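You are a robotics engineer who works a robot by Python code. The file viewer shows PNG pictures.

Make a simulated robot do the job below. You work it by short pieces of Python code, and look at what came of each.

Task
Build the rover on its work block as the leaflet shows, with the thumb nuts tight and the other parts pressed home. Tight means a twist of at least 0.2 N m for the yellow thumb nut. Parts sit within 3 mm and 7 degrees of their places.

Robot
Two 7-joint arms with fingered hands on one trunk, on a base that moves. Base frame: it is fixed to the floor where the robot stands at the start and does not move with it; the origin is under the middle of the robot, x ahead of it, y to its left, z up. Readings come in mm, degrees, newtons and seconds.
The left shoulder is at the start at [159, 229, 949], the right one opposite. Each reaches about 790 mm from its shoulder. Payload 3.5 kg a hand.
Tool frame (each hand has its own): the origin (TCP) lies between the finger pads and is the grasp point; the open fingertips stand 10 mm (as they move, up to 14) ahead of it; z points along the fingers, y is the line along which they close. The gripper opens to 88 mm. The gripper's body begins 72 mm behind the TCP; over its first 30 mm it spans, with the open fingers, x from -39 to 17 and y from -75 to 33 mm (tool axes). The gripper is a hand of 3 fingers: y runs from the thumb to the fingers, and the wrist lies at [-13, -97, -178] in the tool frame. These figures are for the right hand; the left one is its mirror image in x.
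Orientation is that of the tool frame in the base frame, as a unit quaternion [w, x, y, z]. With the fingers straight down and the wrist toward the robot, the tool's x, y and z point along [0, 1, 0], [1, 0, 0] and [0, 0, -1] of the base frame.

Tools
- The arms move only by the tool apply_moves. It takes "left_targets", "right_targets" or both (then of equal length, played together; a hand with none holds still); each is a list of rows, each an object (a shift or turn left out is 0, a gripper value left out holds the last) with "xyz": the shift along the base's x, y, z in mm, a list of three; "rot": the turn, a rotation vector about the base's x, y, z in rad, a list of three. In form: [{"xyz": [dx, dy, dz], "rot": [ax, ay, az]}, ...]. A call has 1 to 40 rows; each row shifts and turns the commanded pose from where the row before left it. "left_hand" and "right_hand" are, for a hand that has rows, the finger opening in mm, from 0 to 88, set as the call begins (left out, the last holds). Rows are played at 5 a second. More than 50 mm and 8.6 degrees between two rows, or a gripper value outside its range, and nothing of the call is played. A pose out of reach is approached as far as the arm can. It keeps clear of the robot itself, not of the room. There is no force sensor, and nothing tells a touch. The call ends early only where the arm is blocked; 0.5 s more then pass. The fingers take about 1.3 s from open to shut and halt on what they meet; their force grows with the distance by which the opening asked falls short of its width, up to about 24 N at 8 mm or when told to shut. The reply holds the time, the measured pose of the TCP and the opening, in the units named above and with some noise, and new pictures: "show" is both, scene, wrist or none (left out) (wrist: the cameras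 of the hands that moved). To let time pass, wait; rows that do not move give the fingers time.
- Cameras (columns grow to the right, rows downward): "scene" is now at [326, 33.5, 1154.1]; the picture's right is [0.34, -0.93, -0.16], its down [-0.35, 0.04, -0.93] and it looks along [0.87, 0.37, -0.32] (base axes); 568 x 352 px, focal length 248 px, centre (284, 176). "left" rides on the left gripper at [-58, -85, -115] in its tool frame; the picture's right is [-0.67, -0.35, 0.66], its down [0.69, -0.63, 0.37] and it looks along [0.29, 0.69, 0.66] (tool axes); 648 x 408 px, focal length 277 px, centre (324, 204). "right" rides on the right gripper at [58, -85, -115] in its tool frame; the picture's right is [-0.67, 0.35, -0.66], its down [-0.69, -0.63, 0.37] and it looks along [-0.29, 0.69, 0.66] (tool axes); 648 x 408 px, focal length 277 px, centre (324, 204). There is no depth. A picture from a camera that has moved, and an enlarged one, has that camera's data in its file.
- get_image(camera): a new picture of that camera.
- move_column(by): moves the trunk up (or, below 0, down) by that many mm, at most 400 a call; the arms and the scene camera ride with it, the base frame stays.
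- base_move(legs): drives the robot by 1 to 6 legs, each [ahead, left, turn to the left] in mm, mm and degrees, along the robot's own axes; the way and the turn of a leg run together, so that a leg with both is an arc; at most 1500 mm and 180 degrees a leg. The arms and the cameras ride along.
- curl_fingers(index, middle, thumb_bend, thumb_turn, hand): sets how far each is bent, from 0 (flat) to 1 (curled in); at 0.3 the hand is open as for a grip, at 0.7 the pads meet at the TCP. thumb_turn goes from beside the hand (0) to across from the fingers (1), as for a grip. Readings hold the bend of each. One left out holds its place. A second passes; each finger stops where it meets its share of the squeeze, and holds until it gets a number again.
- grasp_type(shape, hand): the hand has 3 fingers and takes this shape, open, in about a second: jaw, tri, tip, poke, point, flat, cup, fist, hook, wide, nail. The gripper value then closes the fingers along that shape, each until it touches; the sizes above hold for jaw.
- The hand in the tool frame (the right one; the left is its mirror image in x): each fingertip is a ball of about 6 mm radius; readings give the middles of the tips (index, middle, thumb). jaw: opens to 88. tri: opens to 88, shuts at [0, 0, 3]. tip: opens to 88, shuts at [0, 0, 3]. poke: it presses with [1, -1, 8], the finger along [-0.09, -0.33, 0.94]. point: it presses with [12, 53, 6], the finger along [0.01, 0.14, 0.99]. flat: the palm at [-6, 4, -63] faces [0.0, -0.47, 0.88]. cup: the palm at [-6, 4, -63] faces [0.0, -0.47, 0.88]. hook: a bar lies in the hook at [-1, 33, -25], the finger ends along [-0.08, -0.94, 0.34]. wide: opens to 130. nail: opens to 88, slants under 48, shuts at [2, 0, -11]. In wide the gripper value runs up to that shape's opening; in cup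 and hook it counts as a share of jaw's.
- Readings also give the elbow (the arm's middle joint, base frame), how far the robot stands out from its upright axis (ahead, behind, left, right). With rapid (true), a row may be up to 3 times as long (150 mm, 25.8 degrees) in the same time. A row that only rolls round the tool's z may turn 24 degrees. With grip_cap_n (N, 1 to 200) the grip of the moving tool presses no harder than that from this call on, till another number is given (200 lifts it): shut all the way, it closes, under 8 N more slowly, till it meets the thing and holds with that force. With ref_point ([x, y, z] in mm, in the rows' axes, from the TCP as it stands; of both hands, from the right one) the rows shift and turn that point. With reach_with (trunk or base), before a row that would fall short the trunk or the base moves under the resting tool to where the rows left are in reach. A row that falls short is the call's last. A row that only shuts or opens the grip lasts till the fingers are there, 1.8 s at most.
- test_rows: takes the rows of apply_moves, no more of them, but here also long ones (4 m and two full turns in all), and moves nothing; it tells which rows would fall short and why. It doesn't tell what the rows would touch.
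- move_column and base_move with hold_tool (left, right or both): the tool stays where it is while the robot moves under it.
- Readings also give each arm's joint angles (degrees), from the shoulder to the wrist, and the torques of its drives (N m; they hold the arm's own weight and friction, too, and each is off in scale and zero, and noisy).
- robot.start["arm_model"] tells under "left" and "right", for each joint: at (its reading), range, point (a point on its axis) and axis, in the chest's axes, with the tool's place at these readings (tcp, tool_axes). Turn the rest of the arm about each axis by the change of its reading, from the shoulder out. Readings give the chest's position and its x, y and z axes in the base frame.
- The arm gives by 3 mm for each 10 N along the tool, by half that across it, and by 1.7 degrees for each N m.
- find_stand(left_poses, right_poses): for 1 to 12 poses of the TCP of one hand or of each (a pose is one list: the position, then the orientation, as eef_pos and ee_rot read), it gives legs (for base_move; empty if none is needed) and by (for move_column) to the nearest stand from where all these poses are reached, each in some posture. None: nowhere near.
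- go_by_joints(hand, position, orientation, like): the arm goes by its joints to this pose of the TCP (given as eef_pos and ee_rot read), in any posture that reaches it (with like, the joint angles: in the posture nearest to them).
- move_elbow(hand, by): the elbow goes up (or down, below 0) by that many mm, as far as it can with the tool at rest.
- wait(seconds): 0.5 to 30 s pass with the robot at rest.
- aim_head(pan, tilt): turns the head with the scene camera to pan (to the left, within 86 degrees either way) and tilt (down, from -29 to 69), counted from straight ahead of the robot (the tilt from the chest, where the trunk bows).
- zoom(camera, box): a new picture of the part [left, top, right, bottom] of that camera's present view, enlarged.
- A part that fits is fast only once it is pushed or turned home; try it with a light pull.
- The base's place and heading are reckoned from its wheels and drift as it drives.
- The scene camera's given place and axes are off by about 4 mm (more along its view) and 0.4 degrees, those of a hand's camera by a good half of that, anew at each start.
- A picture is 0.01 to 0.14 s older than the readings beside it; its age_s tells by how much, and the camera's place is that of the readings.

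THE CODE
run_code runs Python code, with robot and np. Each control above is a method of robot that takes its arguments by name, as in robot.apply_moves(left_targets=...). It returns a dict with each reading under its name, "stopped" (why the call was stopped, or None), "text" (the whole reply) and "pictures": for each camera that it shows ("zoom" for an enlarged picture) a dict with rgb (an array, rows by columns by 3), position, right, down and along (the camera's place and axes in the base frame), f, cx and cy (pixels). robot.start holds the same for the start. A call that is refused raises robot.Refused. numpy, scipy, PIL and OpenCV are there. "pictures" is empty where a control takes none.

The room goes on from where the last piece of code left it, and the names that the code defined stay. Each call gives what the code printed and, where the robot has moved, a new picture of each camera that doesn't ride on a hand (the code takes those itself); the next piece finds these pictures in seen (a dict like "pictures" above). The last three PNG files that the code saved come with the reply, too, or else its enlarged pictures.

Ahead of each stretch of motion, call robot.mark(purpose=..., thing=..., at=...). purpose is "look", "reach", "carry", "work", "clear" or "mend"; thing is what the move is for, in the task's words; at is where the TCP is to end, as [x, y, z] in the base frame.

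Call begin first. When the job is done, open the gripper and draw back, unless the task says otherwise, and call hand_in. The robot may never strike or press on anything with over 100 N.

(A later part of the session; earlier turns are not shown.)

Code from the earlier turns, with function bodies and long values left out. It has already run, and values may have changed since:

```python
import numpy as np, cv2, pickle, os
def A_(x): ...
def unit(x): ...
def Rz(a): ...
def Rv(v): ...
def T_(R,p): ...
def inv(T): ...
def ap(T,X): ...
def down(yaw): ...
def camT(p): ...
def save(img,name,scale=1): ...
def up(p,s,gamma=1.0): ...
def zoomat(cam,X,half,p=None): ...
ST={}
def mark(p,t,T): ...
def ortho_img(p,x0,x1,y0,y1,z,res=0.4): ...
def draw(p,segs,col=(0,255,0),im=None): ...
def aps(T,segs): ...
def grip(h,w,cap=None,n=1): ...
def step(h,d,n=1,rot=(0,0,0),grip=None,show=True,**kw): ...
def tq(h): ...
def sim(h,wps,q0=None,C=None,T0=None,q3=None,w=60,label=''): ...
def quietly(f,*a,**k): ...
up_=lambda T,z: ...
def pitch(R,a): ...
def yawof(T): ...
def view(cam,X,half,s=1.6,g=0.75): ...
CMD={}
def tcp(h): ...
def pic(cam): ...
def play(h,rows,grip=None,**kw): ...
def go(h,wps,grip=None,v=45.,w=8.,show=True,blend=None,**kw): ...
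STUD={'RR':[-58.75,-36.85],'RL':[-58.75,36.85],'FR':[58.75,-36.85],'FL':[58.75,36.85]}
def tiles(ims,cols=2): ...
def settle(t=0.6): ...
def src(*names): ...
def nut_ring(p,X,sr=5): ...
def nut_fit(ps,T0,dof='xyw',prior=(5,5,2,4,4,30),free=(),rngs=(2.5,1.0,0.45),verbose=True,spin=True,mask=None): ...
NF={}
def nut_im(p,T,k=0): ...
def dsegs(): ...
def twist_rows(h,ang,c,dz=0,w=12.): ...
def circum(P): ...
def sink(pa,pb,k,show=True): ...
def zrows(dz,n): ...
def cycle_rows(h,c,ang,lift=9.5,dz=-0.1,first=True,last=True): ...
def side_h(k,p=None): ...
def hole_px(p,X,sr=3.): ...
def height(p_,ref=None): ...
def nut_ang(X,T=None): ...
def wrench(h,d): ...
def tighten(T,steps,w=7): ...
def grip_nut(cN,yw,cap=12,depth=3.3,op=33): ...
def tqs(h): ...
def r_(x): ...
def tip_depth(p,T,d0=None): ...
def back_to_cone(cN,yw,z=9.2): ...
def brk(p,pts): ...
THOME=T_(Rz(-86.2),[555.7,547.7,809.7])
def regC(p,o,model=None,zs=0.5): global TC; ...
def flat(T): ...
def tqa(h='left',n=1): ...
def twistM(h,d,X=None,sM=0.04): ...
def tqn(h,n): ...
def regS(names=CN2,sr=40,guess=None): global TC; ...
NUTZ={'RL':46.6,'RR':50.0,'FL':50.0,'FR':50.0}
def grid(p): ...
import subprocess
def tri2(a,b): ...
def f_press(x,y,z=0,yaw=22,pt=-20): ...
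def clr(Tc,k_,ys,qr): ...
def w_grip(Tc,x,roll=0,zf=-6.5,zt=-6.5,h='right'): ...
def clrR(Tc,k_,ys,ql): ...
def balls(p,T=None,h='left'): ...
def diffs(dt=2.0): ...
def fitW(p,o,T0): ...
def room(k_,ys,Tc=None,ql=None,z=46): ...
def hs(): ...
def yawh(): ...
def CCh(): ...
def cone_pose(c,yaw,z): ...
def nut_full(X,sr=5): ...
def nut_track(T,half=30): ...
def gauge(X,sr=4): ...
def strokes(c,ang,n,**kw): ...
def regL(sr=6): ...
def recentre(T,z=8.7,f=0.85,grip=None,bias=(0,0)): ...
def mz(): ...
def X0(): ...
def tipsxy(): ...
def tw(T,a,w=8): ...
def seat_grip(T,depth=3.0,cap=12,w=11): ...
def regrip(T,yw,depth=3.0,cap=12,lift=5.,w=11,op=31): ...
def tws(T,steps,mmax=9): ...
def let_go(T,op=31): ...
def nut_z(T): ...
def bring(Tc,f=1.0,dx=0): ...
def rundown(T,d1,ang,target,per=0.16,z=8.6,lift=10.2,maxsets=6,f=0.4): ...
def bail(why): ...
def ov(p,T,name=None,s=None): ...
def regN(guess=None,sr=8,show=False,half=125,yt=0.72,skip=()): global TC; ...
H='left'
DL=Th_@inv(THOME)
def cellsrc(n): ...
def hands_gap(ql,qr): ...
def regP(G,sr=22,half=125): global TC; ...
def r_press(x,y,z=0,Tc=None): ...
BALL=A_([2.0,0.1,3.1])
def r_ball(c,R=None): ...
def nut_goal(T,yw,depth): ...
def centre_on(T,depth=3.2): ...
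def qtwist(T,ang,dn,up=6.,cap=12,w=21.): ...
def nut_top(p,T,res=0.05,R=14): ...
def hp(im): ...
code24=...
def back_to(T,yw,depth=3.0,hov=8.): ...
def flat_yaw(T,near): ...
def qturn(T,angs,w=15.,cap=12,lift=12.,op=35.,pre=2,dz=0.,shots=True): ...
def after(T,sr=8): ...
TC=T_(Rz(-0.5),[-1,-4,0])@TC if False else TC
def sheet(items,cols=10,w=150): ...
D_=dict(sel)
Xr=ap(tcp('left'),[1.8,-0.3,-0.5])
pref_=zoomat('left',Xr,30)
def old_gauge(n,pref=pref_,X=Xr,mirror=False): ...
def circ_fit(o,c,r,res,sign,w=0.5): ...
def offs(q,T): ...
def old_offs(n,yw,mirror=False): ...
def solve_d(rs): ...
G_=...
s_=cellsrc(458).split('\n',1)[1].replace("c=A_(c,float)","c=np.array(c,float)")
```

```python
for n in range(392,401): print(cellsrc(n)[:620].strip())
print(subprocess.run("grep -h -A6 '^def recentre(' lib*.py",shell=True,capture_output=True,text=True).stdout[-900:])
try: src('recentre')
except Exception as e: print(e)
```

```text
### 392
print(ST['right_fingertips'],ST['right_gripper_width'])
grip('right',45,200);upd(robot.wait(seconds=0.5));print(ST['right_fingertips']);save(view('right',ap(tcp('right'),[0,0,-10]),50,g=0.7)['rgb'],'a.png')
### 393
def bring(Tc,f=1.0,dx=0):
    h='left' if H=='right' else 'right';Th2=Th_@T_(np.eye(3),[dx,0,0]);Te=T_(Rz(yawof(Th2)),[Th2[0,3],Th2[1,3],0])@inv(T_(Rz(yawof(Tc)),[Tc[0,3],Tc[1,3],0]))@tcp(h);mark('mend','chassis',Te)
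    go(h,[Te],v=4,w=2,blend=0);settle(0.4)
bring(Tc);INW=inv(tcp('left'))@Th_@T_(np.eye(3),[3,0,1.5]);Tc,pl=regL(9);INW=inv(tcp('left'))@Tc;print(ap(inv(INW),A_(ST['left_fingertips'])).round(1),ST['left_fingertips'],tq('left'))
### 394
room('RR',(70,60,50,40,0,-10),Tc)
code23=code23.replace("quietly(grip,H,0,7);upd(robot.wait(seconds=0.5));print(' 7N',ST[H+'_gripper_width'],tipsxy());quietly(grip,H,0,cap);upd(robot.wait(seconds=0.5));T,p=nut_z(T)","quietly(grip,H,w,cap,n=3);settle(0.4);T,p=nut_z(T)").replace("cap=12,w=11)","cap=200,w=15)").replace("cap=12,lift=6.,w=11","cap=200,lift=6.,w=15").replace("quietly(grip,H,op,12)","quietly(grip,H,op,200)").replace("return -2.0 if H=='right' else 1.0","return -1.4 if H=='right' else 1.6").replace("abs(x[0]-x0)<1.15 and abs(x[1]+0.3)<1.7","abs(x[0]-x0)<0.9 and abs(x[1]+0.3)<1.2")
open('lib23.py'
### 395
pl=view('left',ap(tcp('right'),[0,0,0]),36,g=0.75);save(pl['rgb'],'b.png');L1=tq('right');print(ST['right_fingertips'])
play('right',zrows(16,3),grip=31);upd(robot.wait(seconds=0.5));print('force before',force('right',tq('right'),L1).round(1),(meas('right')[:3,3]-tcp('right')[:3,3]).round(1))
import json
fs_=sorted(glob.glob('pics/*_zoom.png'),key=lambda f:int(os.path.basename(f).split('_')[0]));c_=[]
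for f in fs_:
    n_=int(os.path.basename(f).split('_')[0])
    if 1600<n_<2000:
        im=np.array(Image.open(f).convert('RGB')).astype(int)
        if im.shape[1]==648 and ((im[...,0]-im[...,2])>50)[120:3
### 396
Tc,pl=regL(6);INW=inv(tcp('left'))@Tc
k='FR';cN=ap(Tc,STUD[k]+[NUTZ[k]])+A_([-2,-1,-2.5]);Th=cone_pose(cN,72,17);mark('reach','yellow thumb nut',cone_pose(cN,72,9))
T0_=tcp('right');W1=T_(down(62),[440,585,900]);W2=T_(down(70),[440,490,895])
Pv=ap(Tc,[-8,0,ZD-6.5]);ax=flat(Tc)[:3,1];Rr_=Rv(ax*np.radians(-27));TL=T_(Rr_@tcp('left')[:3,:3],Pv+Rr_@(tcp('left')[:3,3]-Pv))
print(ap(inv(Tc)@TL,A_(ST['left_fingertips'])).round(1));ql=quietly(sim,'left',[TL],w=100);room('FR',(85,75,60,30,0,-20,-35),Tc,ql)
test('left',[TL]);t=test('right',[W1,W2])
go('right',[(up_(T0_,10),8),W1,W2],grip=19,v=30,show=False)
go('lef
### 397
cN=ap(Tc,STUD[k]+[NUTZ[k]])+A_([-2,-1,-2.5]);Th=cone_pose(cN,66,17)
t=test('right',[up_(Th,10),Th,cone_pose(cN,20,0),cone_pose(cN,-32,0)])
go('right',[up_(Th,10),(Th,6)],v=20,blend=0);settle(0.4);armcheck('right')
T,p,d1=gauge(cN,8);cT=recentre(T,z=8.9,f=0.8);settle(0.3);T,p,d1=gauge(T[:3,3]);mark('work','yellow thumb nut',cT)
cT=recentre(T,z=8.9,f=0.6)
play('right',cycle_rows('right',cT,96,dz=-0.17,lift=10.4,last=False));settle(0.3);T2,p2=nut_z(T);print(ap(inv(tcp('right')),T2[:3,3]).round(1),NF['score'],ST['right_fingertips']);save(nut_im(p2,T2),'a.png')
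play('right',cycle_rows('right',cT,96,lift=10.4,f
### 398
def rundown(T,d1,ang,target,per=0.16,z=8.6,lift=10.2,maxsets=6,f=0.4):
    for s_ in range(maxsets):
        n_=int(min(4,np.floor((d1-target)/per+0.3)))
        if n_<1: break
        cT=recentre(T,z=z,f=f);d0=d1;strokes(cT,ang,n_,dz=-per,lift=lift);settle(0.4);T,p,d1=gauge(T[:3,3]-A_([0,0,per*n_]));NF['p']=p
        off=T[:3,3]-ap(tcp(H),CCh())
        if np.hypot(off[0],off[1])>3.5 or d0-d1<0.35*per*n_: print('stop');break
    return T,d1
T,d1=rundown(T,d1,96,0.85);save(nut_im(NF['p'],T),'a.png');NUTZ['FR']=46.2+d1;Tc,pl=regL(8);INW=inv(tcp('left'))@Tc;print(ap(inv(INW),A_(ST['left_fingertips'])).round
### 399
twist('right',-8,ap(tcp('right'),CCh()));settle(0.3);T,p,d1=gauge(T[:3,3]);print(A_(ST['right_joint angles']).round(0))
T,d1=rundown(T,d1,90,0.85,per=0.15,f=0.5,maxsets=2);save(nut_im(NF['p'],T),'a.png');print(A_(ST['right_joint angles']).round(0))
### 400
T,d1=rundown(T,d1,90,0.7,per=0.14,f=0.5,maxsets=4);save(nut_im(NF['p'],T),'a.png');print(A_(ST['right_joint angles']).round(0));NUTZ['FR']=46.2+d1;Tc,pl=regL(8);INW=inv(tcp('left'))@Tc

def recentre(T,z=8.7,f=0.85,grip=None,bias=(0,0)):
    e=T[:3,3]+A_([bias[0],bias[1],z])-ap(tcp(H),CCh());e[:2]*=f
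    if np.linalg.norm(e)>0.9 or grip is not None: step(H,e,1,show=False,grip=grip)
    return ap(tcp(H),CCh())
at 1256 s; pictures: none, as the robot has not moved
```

```python
TL=DL@TC;qr=A_(ST['right_joint angles'])
clr(TL,'FL',(-70,-85,-100,-130,-160,-185,-200,-210),qr)
cN=ap(TL,STUD['FL']+[49.9]);q1=quietly(sim,'left',[cone_pose(cN,-150,0)],w=5)
for yw in (-85,-100,-160,-185,-200,-210): sim('left',[cone_pose(cN,yw,0)],q0=q1,w=20)
mark('reach','front left thumb nut',cone_pose(cN,-100,9))
W1=T_(down(-180),ap(TL,[-45,0,72]));go('left',[(W1,25)],grip=19.5,grip_cap_n=200,show=False);settle(0.4)
X=ap(TL,STUD['RL']+[46.1]);q=view('left',X,26,g=0.9);c0,s_=nut_ring(q,X,6);Tq=nut_fit(q,T_(np.eye(3),c0),'xyw',verbose=False);r=offs(q,Tq);print('RL depth %.2f'%(r[0]/r[2]),np.round(r[:3],2),np.round(r[4:],2));save(nut_im(q,Tq),'a.png')
```

```text
FL ['-70: m-47 r22', '-85: m-10 r29', '-100: m35 r37', '-130: m51 r34', '-160: m51 r19', '-185: m50 r11', '-200: m46 r11', '-210: m44 r12']
 q [  69.   53.  -96.  102. -120.   26.  183.] err 0 margin -11(j7) leaf/wall/table [ 79. 329. 111.] elbow [ 562.  833. 1194.]
 q [ 70.  52. -96.  96. -86.  28. 138.] err 0 margin 34(j7) leaf/wall/table [ 79. 329. 111.] elbow [ 565.  824. 1196.]
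 q [ 75.  36. -96.  68. -72.  79.  47.] err 0 margin 51(j3) leaf/wall/table [ 78. 318. 111.] elbow [ 570.  737. 1184.]
 q [ 76.  28. -96.  59. -85.  98.  21.] err 0 margin 51(j2) leaf/wall/table [ 67. 317. 111.] elbow [ 563.  695. 1177.]
 q [ 77.  23. -96.  55. -95. 107.   7.] err 0 margin 46(j2) leaf/wall/table [ 45. 317. 111.] elbow [ 557.  674. 1174.]
 q [  77.   21.  -96.   54. -101.  112.   -3.] err 0 margin 44(j2) leaf/wall/table [ 28. 317. 111.] elbow [ 553.  663. 1173.]
RL depth 0.28 [0.13 0.01 0.47] [3.41 2.01 0.04 0.02]
at 1257 s; pictures: scene, a.png
```

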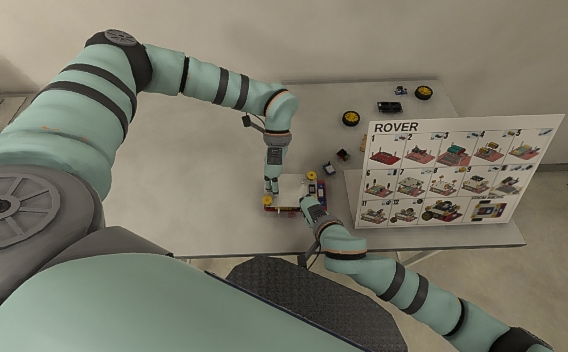

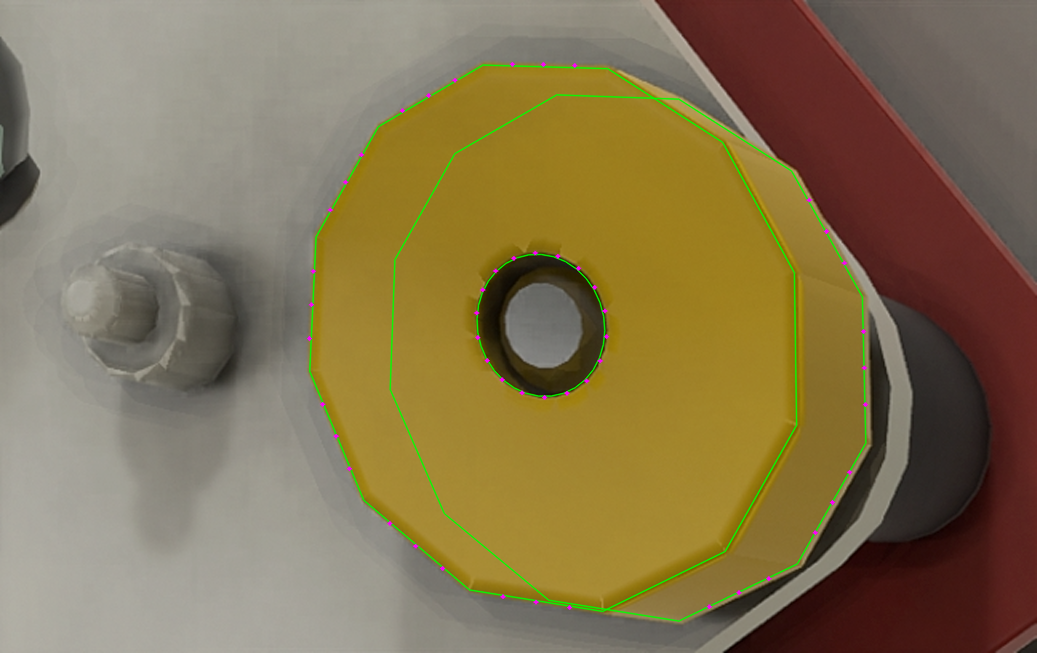

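```python
Th=cone_pose(cN,-100,17)
go('left',[T_(down(-140),ap(TL,[15,30,80])),(up_(Th,4),25),(Th,6)],v=30,show=False);settle(0.4)
T,p,d1=gauge(cN,8);cT=recentre(T,z=8.9,f=0.8);settle(0.3);T,p,d1=gauge(T[:3,3]);save(nut_im(p,T),'a.png');print(ST['left_fingertips'],ST['left_gripper_width'],A_(ST['left_joint angles']).round())
```

```text
tip depth 4.08 (27) yaw 8.2 fit 32 off [  0.5  -0.1 -17.1] t 1260.2
tip depth 4.08 (28) yaw 8.4 fit 33 off [ 0.3 -0.4 -9.1] t 1260.9
[[-5.1, 15.0, 3.5], [9.2, 16.2, 2.6], [0.0, -16.7, 2.2]] 21.3 [ 64.  53. -86.  98. -96.  36. 140.]
at 1261 s; pictures: scene, a.png
```

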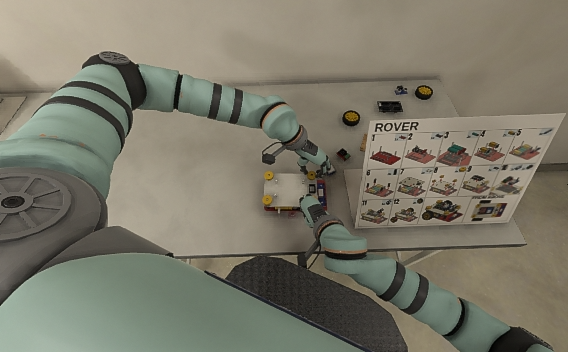

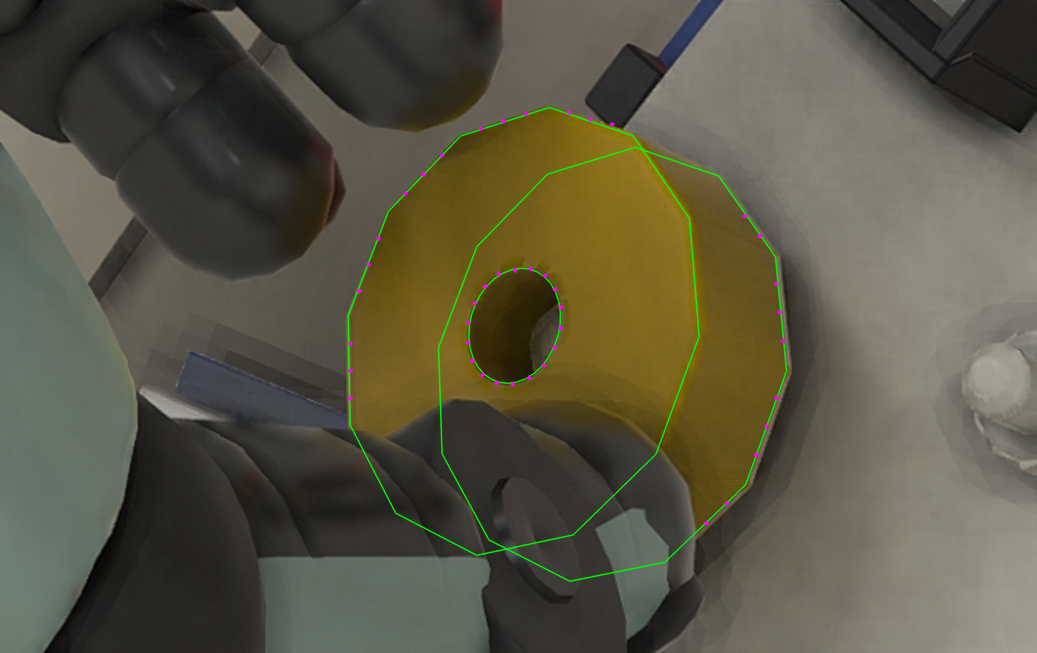

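```python
mark('work','front left thumb nut',cT);P0=T[:3,3].copy()
strokes(cT,96,2,dz=-0.18,lift=10.3);settle(0.4);T,p,d1=gauge(T[:3,3]-A_([0,0,0.36]));save(nut_im(p,T),'a.png');print('moved',(T[:3,3]-P0).round(1),ST['left_fingertips'])
p=regP(TC,12)
```

```text
tip depth 3.84 (28) yaw 2.5 fit 33 off [-0.7 -0.5 -8.9] t 1267.6
moved [-1.  -0.1 -0.2] [[-5.2, 14.6, 4.0], [9.2, 16.2, 2.6], [0.6, -16.2, 1.7]]
['dprR', 'dpfL', 'pL', 'pR', 'dkrL', 'dkfL', 'dkfR', 'dkrR'] chassis vs home [-6.1 -4.6] -3.4
at 1268 s; pictures: scene, a.png
```

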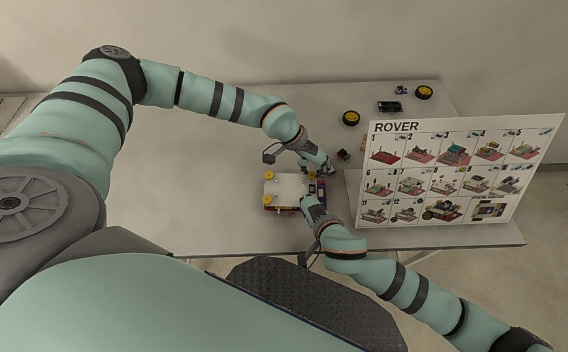

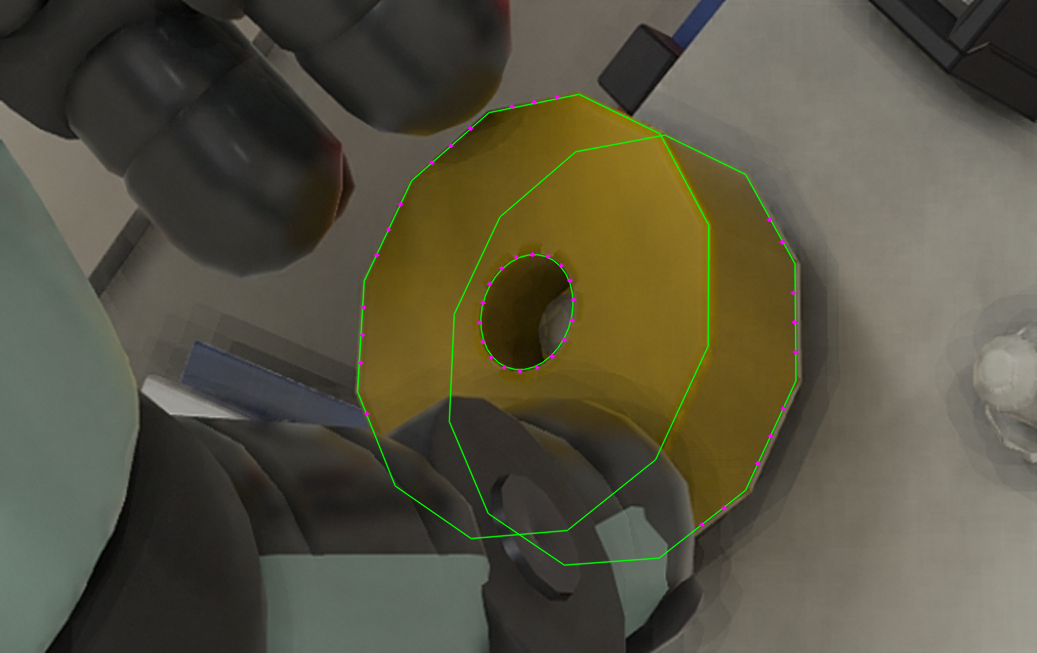

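```python
T,d1=rundown(T,d1,96,2.0,per=0.18,z=8.6,lift=10.3,maxsets=3);save(nut_im(NF['p'],T),'a.png');p=regP(TC,12);print(A_(ST['left_joint angles']).round())
```

```text
tip depth 3.00 (39) yaw 23.0 fit 33 off [ 0.5 -0.9 -9.8] t 1281.3
tip depth 2.48 (48) yaw 11.8 fit 35 off [-1.2 -2.4 -8.9] t 1295.5
tip depth 2.28 (50) yaw 22.2 fit 31 off [-0.3 -2.1 -9.5] t 1302.8
['pL', 'dkrL', 'dkfL', 'dkfR', 'dkrR'] chassis vs home [-4.3 -2.2] -6.0
[ 72.  52. -98.  98. -88.  27. 142.]
at 1303 s; pictures: scene, a.png
```

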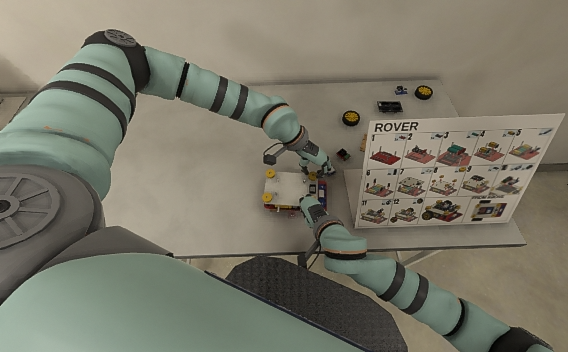

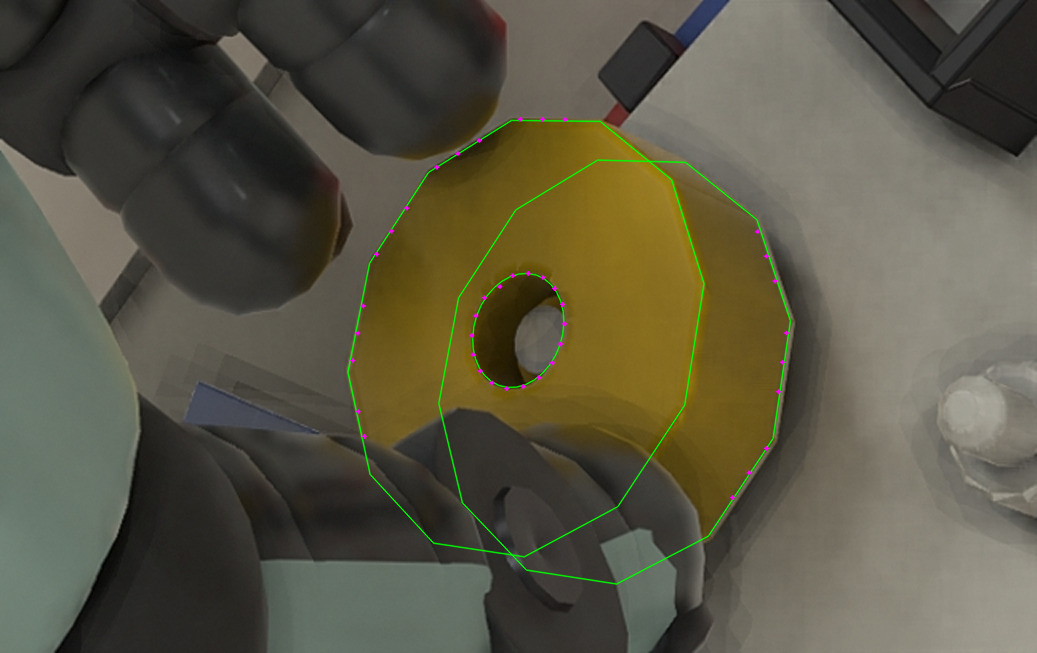

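```python
T,d1=rundown(T,d1,96,1.0,per=0.17,z=8.2,lift=10.3,maxsets=2,f=0.75);save(nut_im(NF['p'],T),'a.png');p=regP(TC,14);print(A_(ST['left_joint angles']).round(),ST['right_fingertips'][0])
save(draw(p,aps(TC,dsegs())),'b.png')
```

```text
tip depth 1.20 (61) yaw 27.0 fit 30 off [-0.9 -3.8 -8.6] t 1317.2
stop
['pL', 'dkrL', 'dkfL', 'dkfR', 'dkrR'] chassis vs home [-2.7  0. ] -8.4
[ 73.  52. -99.  98. -87.  26. 142.] [1.4, -0.2, 1.9]
at 1317 s; pictures: scene, a.png, b.png
```

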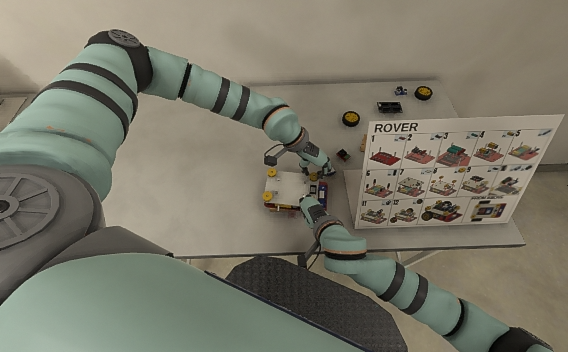

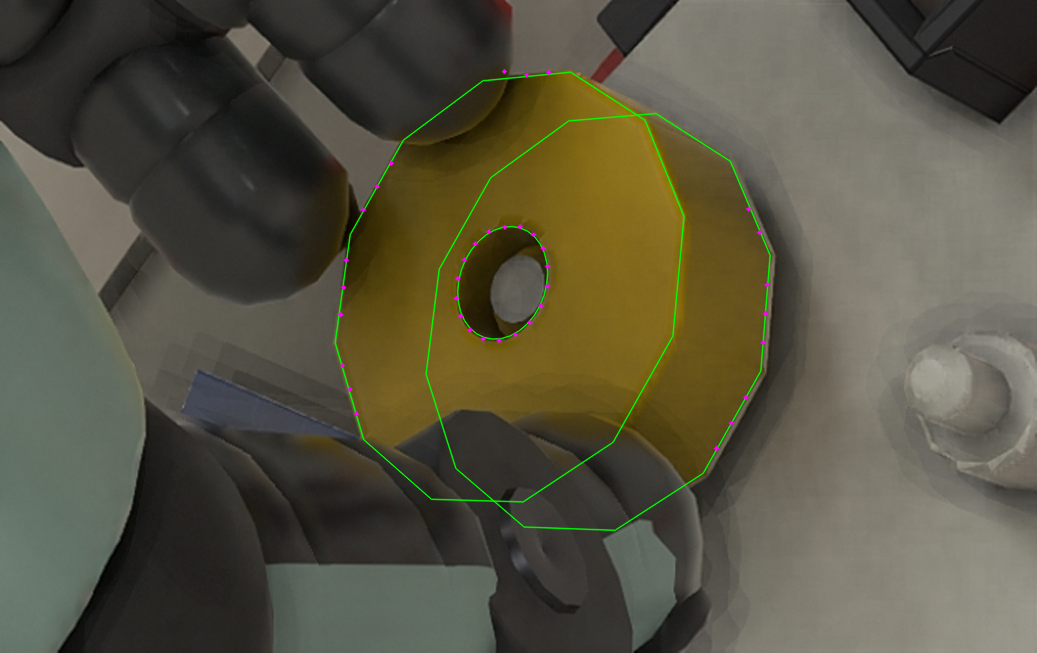

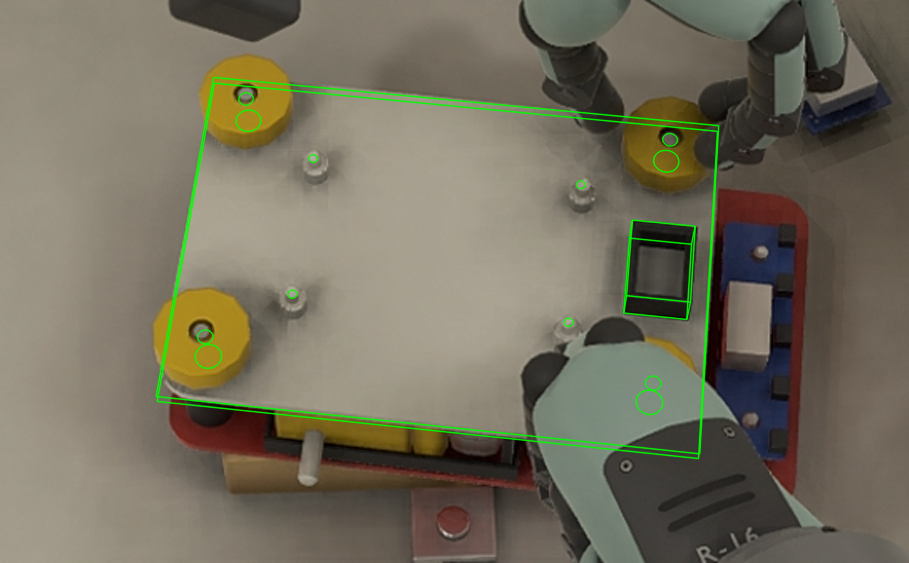

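```python
cT=recentre(T,z=8.4,f=0.85);strokes(cT,96,2,dz=-0.22,lift=10.3);settle(0.4);T,p,d1=gauge(T[:3,3]-A_([0,0,0.45]));save(nut_im(p,T),'a.png')
NUTZ['FL']=46.2+d1;p=regN(skip=('FR',),yt=0.5);TL=DL@TC
for yr,pt in ((22,-20),(15,-32),(5,-32),(15,-40)):
    Rs=pitch(down(yr),pt);Ts=r_ball(ap(TC,[37.5,-38,43]),Rs);qr=quietly(sim,'right',[Ts],w=20);print(yr,pt);sim('right',[Ts],w=20);clr(TL,'FL',(-100,-130,-150,-165),qr)
```

```text
tip depth 1.12 (73) yaw 9.4 fit 33 off [-1.9 -3.3 -9. ] t 1324.7
['nRR', 'nRL', 'nFL', 'dprR', 'pL', 'pR', 'dkrL', 'dkfL', 'dkfR', 'dkrR'] chassis vs home [-1.32  0.56] -10.66
22 -20
 q [ 33.  20. -72. 106.   8. -62.  71.] err 0 margin 38(j4) leaf/wall/table [ 95. 510.  94.] elbow [230. 199. 994.]
    FL ['-100: m33 r13', '-130: m47 r21', '-150: m47 r20', '-165: m47 r19']
15 -32
 q [ 24.  18. -72. 104. -19. -57.  82.] err 0 margin 37(j4) leaf/wall/table [ 98. 512.  83.] elbow [187. 217. 969.]
    FL ['-100: m33 r14', '-130: m47 r21', '-150: m47 r18', '-165: m47 r16']
5 -32
 q [ 21.  13. -72. 103. -22. -69.  89.] err 0 margin 36(j2) leaf/wall/table [104. 513.  83.] elbow [180. 246. 958.]
    FL ['-100: m33 r12', '-130: m47 r18', '-150: m47 r16', '-165: m47 r13']
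15 -40
 q [ 20.  18. -72. 101. -38. -50.  91.] err 0 margin 38(j4) leaf/wall/table [ 99. 514.  79.] elbow [168. 221. 962.]
    FL ['-100: m33 r17', '-130: m47 r26', '-150: m47 r24', '-165: m47 r21']
at 1325 s; pictures: scene, a.png
```

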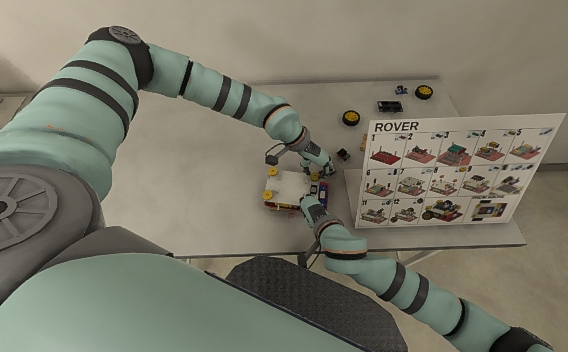

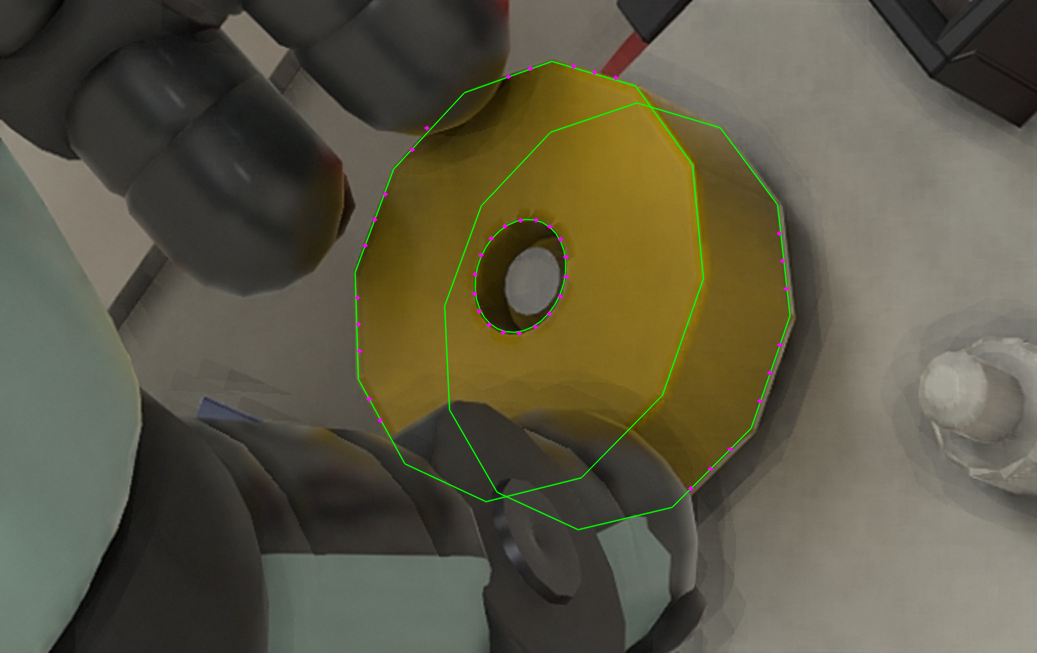

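```python
Rr=pitch(down(22),-20);b=ap(inv(TC),ap(tcp('right'),BALL));print(b)
Ts=r_ball(ap(TC,[37.3,-38,43.3]));clr(TL,'FL',(-165,-180),quietly(sim,'right',[Ts],w=20))
mark('reach','chassis (a stop behind the front right nut)',Ts)
go('right',[(r_ball(ap(TC,[b[0]-3,b[1]-2,46])),10),(r_ball(ap(TC,[35,-42,46])),12),(Ts,6)],show=False)
mark('work','front left thumb nut',T[:3,3])
for i in range(2):
    cT=recentre(T,z=8.1,f=0.9);P0=T[:3,3].copy();strokes(cT,78,1,dz=-0.15,lift=10.3);settle(0.4);T,p,d1=gauge(T[:3,3]-A_([0,0,0.15]));print('   moved',(T[:3,3]-P0).round(1),ST['right_fingertips'][0])
save(nut_im(p,T),'a.png');pr=view('right',ap(TC,[48,-37,42]),30,g=0.7);save(pr['rgb'],'b.png')
```

```text
[ 38.76 -61.03  28.98]
    FL ['-165: m47 r19', '-180: m47 r14']
tip depth 1.08 (78) yaw 8.4 fit 32 off [-0.5 -3.6 -7.9] t 1329.8
   moved [-0.3 -3.3  0. ] [1.4, -0.2, 1.9]
tip depth 1.00 (81) yaw 26.4 fit 31 off [ 0.4 -3.3 -8.2] t 1333.9
   moved [ 0.4 -2.9 -0.3] [1.4, -0.2, 1.9]
at 1334 s; pictures: scene, a.png, b.png
```

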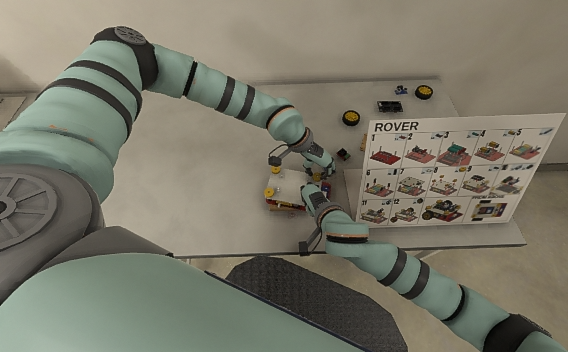

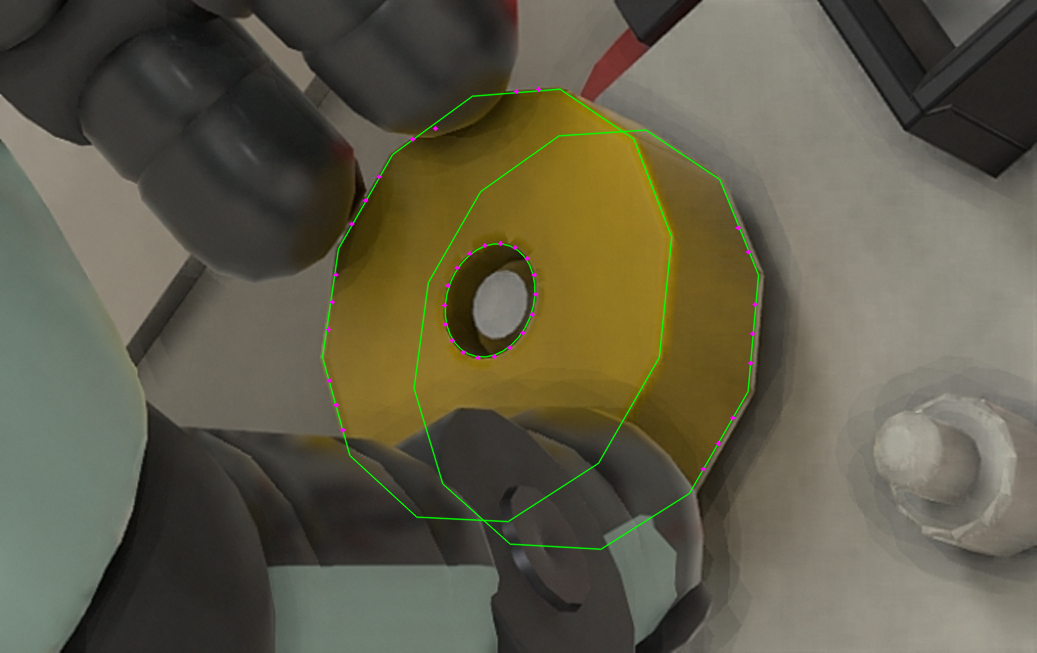

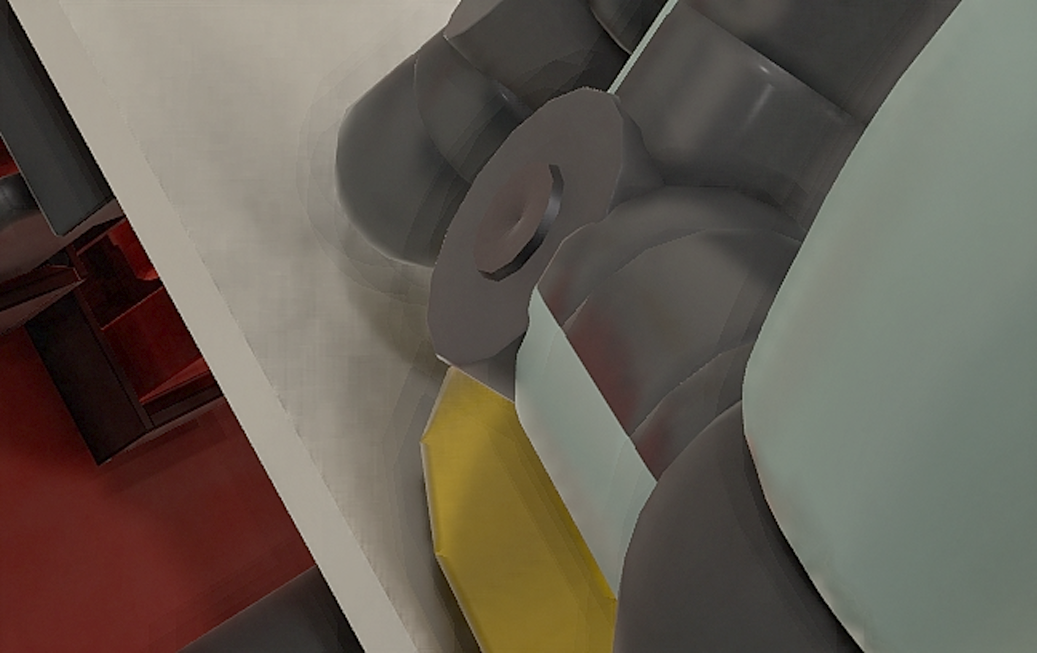

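```python
NUTZ['FL']=47.2;p=regN(THOME@T_(Rz(-16),[2,5,0]),skip=('FR',),yt=0.5,sr=12,show=True);TL=DL@TC;save(draw(p,aps(TC,dsegs())),'a.png')
print('stop ball',ap(inv(TC),ap(tcp('right'),BALL)))
pr=pic('right');save(pr['rgb'],'b.png')
ims=[view('right',ap(TC,STUD[k_]+[39]),22,g=0.6)['rgb'] for k_ in ('FL','RL','RR')];save(tiles(ims,2),'c.png')
```

```text
RR 5.8 1.0 [-2.7 -2.5  0. ]
RL 5.6 0.875 [-2.  -0.4  0. ]
FL 4.4 1.0 [ 1.4 -1.4  0. ]
C [560.13 543.95 809.68] [  -0.     -0.   -100.44] sd [0.7  0.81 0.48 0.1  0.1  0.19] 
 rms 0.31 [('s0.dprL', 0.54), ('s0.nRR', 0.35), ('s0.nRL', 0.27)] cam dev [0.03]
['nRR', 'nRL', 'nFL', 'dprL', 'pL', 'dkfL'] chassis vs home [4.04 4.17] -14.24
stop ball [ 35.31 -40.4   43.37]
at 1334 s; pictures: a.png, b.png
```

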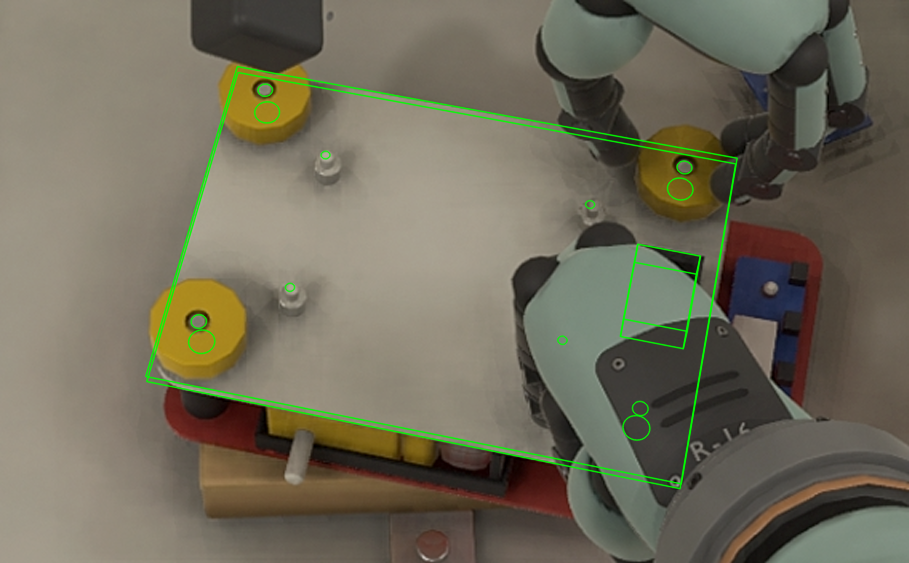

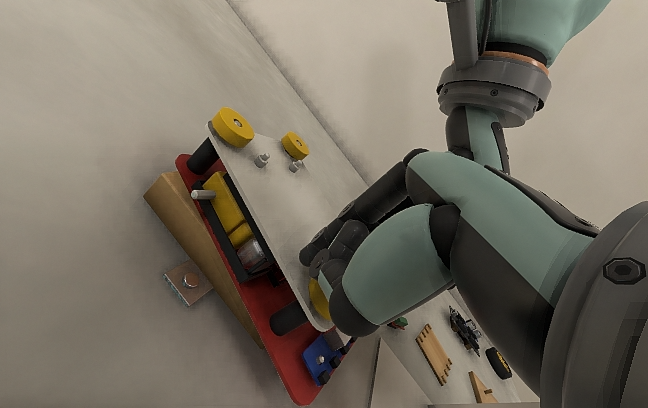

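```python
Ts=r_ball(ap(TC,[39.0,-37.5,43.2]));go('right',[(Ts,5)],show=False)
clr(TL,'FL',(-100,-130,-165,-180),A_(ST['right_joint angles']))
def fine(T,p=None):
    if p is None: T,p=nut_full(T[:3,3],4)
    r=offs(p,T);return r[0]/r[2]
print('fine depth %.2f'%fine(T))
yw=-101;mark('work','front left thumb nut',nut_goal(T,yw,3.0))
go('left',[(up_(nut_goal(T,yw,3.0),10),6)],grip=31,grip_cap_n=12,show=False);settle(0.3)
T,p=centre_on(T,3.0)
qturn(T,[49],w=15,op=30,shots=False)
T,p=after(T);print('fine depth %.2f'%fine(T,p))
```

```text
FL ['-100: m32 r12', '-130: m47 r23', '-165: m47 r20', '-180: m47 r18']
fine depth 0.99
 corr [  0.1   0.6 -10.2] in tool [ 2.5 -0.3 -0.1] yaw 27.3 flat off 7 depth 0.96 m 0.029
t 1.7 hand -150 tips [[-4.7, 14.4, 3.2], [10.2, 15.9, 3.0], [-0.7, -15.3, 2.3]] w 19.4 m 0.052 stop finger [1.4, -0.2, 1.9]
open t 2.9 twist -0.041 / 0.037 F [ 0.7 -1.4  1.8]
tip depth 0.92 (107) yaw 19.5 fit 35 off [ 0.4 -2.3 -7.4] t 1341.0
nut moved [-0.7 -1.5  1.4] turned 7.8 (mod 30)
fine depth 0.91
at 1341 s; pictures: scene, b.png
```

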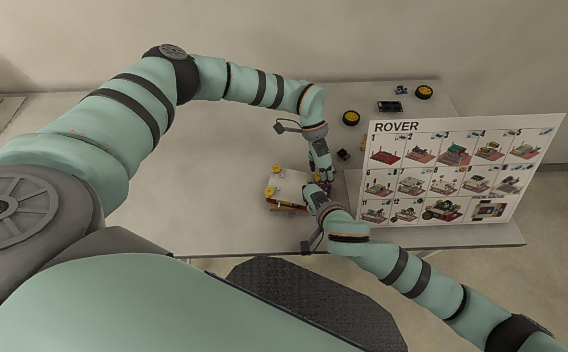

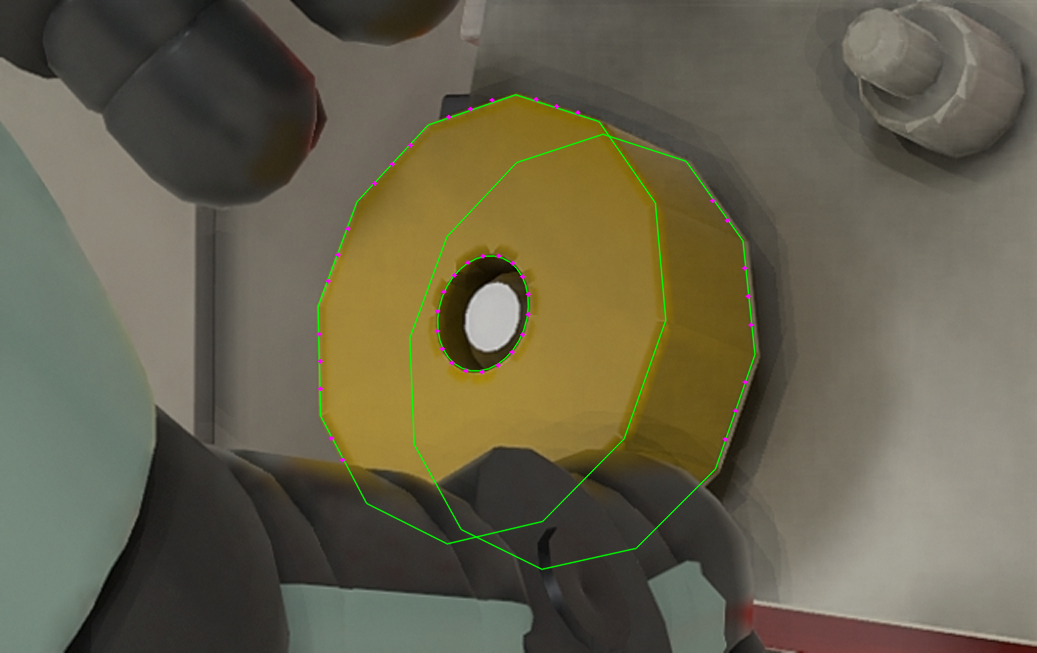

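```python
code24+='''
def fine(T,p=None):
    if p is None: T,p=nut_full(T[:3,3],4)
    r=offs(p,T);return r[0]/r[2]
def chain(fs):
    T0=tcp(H);rows=[]
    for f in fs:
        rs=f()
        for w_ in rs: CMD[H]=T_(Rv(w_.get('rot',[0,0,0]))@CMD[H][:3,:3],CMD[H][:3,3]+A_(w_.get('xyz',[0,0,0])))
        rows+=rs
    CMD[H]=T0;return rows
def aim(T,depth=3.0,tol=0.9):
    for it in range(3):
        T,p=nut_full(T[:3,3],4);x=ap(inv(tcp(H)),T[:3,3]);e=x-A_([X0(),-0.3,2.7-depth])
        if abs(e[0])<tol and abs(e[1])<1.4 and -0.8<e[2]<0.9: break
        if it==2 or np.linalg.norm(e)>5: save(nut_im(p,T),'a.png');raise RuntimeError('off centre %s'%x)
        step(H,tcp(H)[:3,:3]@e*0.8,1,show=False);settle(0.3)
    d=fine(T,p);print('in tool',x.round(1),'corr',it,'yaw %.1f depth %.2f'%(yawof(T)%30,d),'t',ST['t']);NF['p']=p;return T,d
def cyc(T,ang,op=30.,lift=7.,w=15.,cap=12,pre=3,read=False,back=True,lead=(0,0,0)):
    c=T[:3,3].copy();m0=mz()
    play(H,chain([lambda:twist_rows(H,-1.,c,0,5)]*pre+[lambda:twist_rows(H,-(ang-pre),c,-0.002*ang,21.5)]),grip=w,grip_cap_n=cap)
    wd=ST[H+'_gripper_width'];tp=tipsxy();m1=mz();L1=tq(H);o='right' if H=='left' else 'left';msg='   w %.1f tips %s m %.3f stop finger %s'%(wd,tp,m1-m0,ST[o+'_fingertips'][0])
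    if read: quietly(grip,H,op,cap);wr,_=twistM(H,L1-tq(H));msg+=' twist %.3f / %.3f'%(m1-mz(),-wr[5])
    NF['w']=wd;NF['th']=tp[2][0];print(msg);soft=wd<17.0 or abs(tp[2][0])>6
    if soft or not back: play(H,([] if read else zrows(0.5,1))+zrows(11,2),grip=op);settle(0.3);return False
    rs=chain(([] if read else [lambda:zrows(0.5,1)])+[lambda:zrows(lift-(0 if read else 0.5),1),lambda:twist_rows(H,ang,c,0,23.5),lambda:[{'xyz':[float(x) for x in (A_(lead)+A_([0,0,-lift]))/2]}]*2])
    play(H,rs,grip=op);settle(0.3);return True
'''
open('lib24.py','w').write(code24);exec(code24);exec(cellsrc(458).split('\n',1)[1].split('def old_offs')[0].replace("c=A_(c,float)","c=np.array(c,float)"))
back_to(T,-100,3.0);T,p=centre_on(T,3.0)
for i in range(2):
    if not cyc(T,68): break
    T,d=aim(T)
save(nut_im(NF['p'],T),'a.png')
```

```text
corr [-0.  -0.8 -8.6] in tool [ 2.6 -0.4 -0. ] yaw 19.7 flat off -15 depth 0.88 m 0.054
 corr [ 0.9 -0.  -0.3] in tool [ 1.5 -0.2 -0.6] yaw 20.1 flat off 15 depth 0.88 m 0.166
   w 19.8 tips [[-5.3, 15.6], [8.8, 14.0], [-2.1, -15.9]] m -0.056 stop finger [1.4, -0.2, 1.9]
in tool [ 1.4  0.4 -0.1] corr 1 yaw 23.4 depth 0.74 t 1350.1
   w 19.7 tips [[-4.7, 14.7], [9.1, 14.1], [-0.7, -17.8]] m -0.019 stop finger [2.5, 0.1, 3.0]
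in tool [ 2.1 -0.4 -0.9] corr 1 yaw 21.0 depth 0.59 t 1355.3
at 1355 s; pictures: scene, a.png
```

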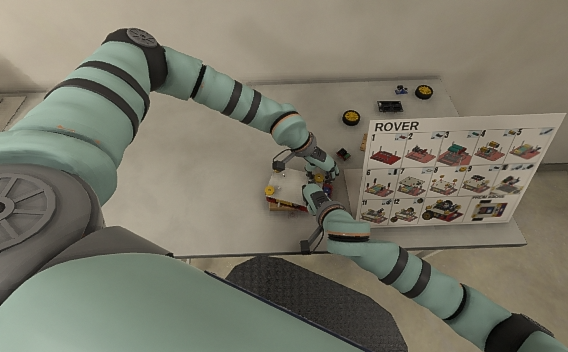

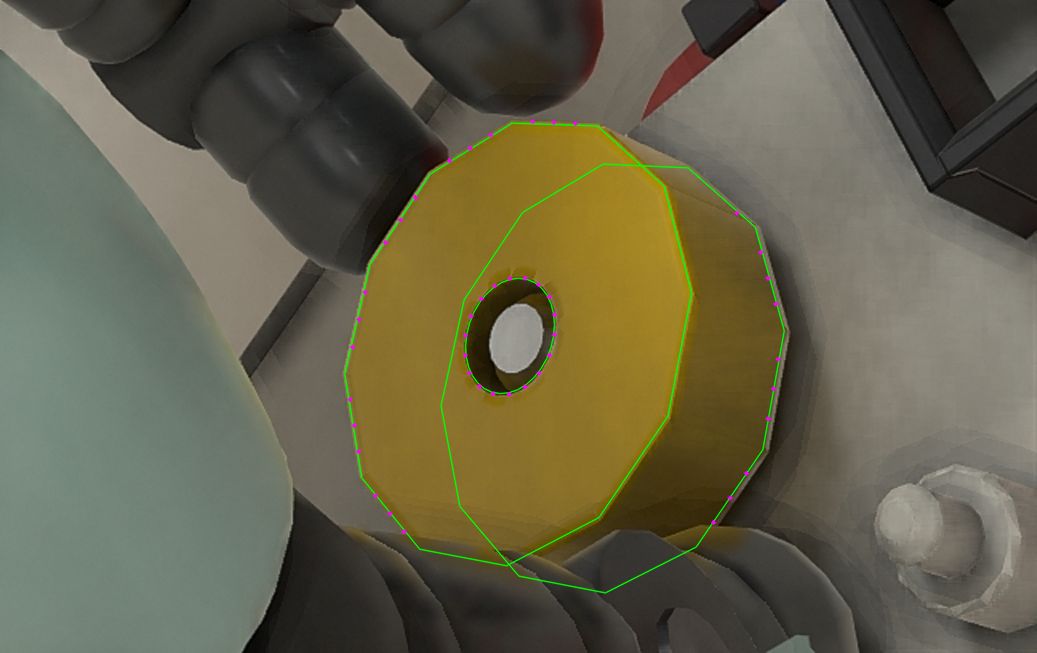

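```python
NUTZ['FL']=46.8;p=regN(skip=('FR',),yt=0.5,sr=10);b=ap(inv(TC),ap(tcp('right'),BALL));print('stop ball',b,np.hypot(b[0]-58.75,b[1]+36.85))
ok=cyc(T,68,read=True)
if ok: T,d=aim(T)
else: T,p=after(T);print(fine(T,p))
p=regN(skip=('FR',),yt=0.5,sr=10);b=ap(inv(TC),ap(tcp('right'),BALL));print('stop ball',b,np.hypot(b[0]-58.75,b[1]+36.85));save(draw(p,aps(TC,dsegs())),'a.png')
```

```text
['nRR', 'nFL', 'dprL', 'dprR', 'pL'] chassis vs home [6.65 5.04] -18.13
stop ball [ 39.24 -36.4   43.29] 19.518191461578876
   w 19.7 tips [[-4.9, 16.7], [9.0, 12.3], [-1.6, -15.7]] m 0.025 stop finger [2.2, 0.2, 3.1] twist 0.003 / 0.012
in tool [ 1.3 -0.5 -0.4] corr 1 yaw 2.9 depth 0.49 t 1361.1
['nRR', 'nFL', 'dprR', 'pL'] chassis vs home [5.5  5.66] -19.52
stop ball [ 41.4  -35.65  43.23] 17.38981275919752
at 1361 s; pictures: scene, a.png
```

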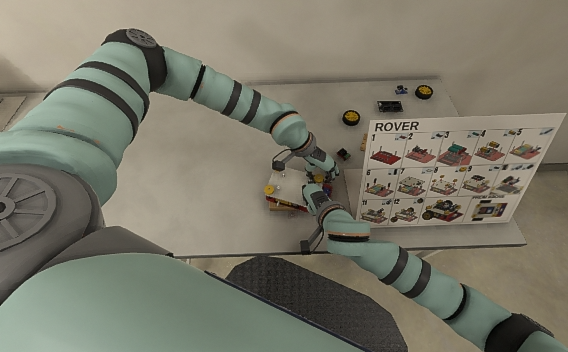

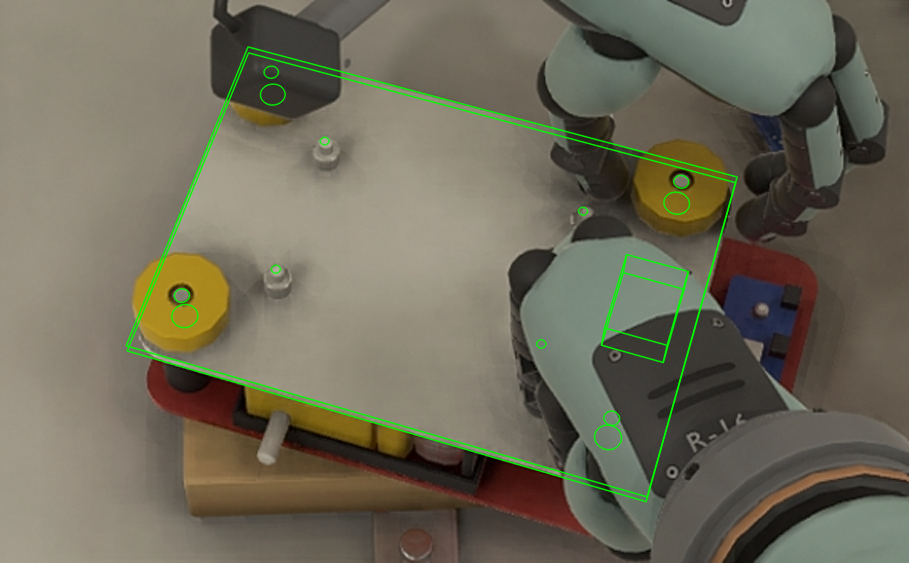

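```python
def one(ang=68,**kw):
    global T,d
    ok=cyc(T,ang,read=True,**kw)
    if ok: T,d=aim(T)
    else: T,p=after(T);d=fine(T,p);print('depth %.2f'%d)
    p=regN(skip=('FR',),yt=0.5,sr=10);b=ap(inv(TC),ap(tcp('right'),BALL));print('stop ball',b.round(1),np.hypot(b[0]-58.75,b[1]+36.85).round(1));save(draw(p,aps(TC,dsegs())),'a.png');return ok
ok=one()
```

```text
w 19.5 tips [[-4.9, 13.1], [9.9, 14.8], [-4.2, -13.8]] m -0.024 stop finger [1.7, 0.7, 2.8] twist 0.168 / 0.135
camera off its commanded pose [-0.  -2.8  4.5] [ 0.3 -0.1  0. ]
camera off its commanded pose [-0.  -2.8  4.5] [ 0.3 -0.1  0. ]
Traceback (most recent call last):
  File "code472", line 7, in <module>
    ok=one()
  File "code472", line 4, in one
    if ok: T,d=aim(T)
               ~~~^^^
RuntimeError: off centre [ 2.65  3.17 -4.1 ]
at 1367 s; pictures: scene, a.png
```

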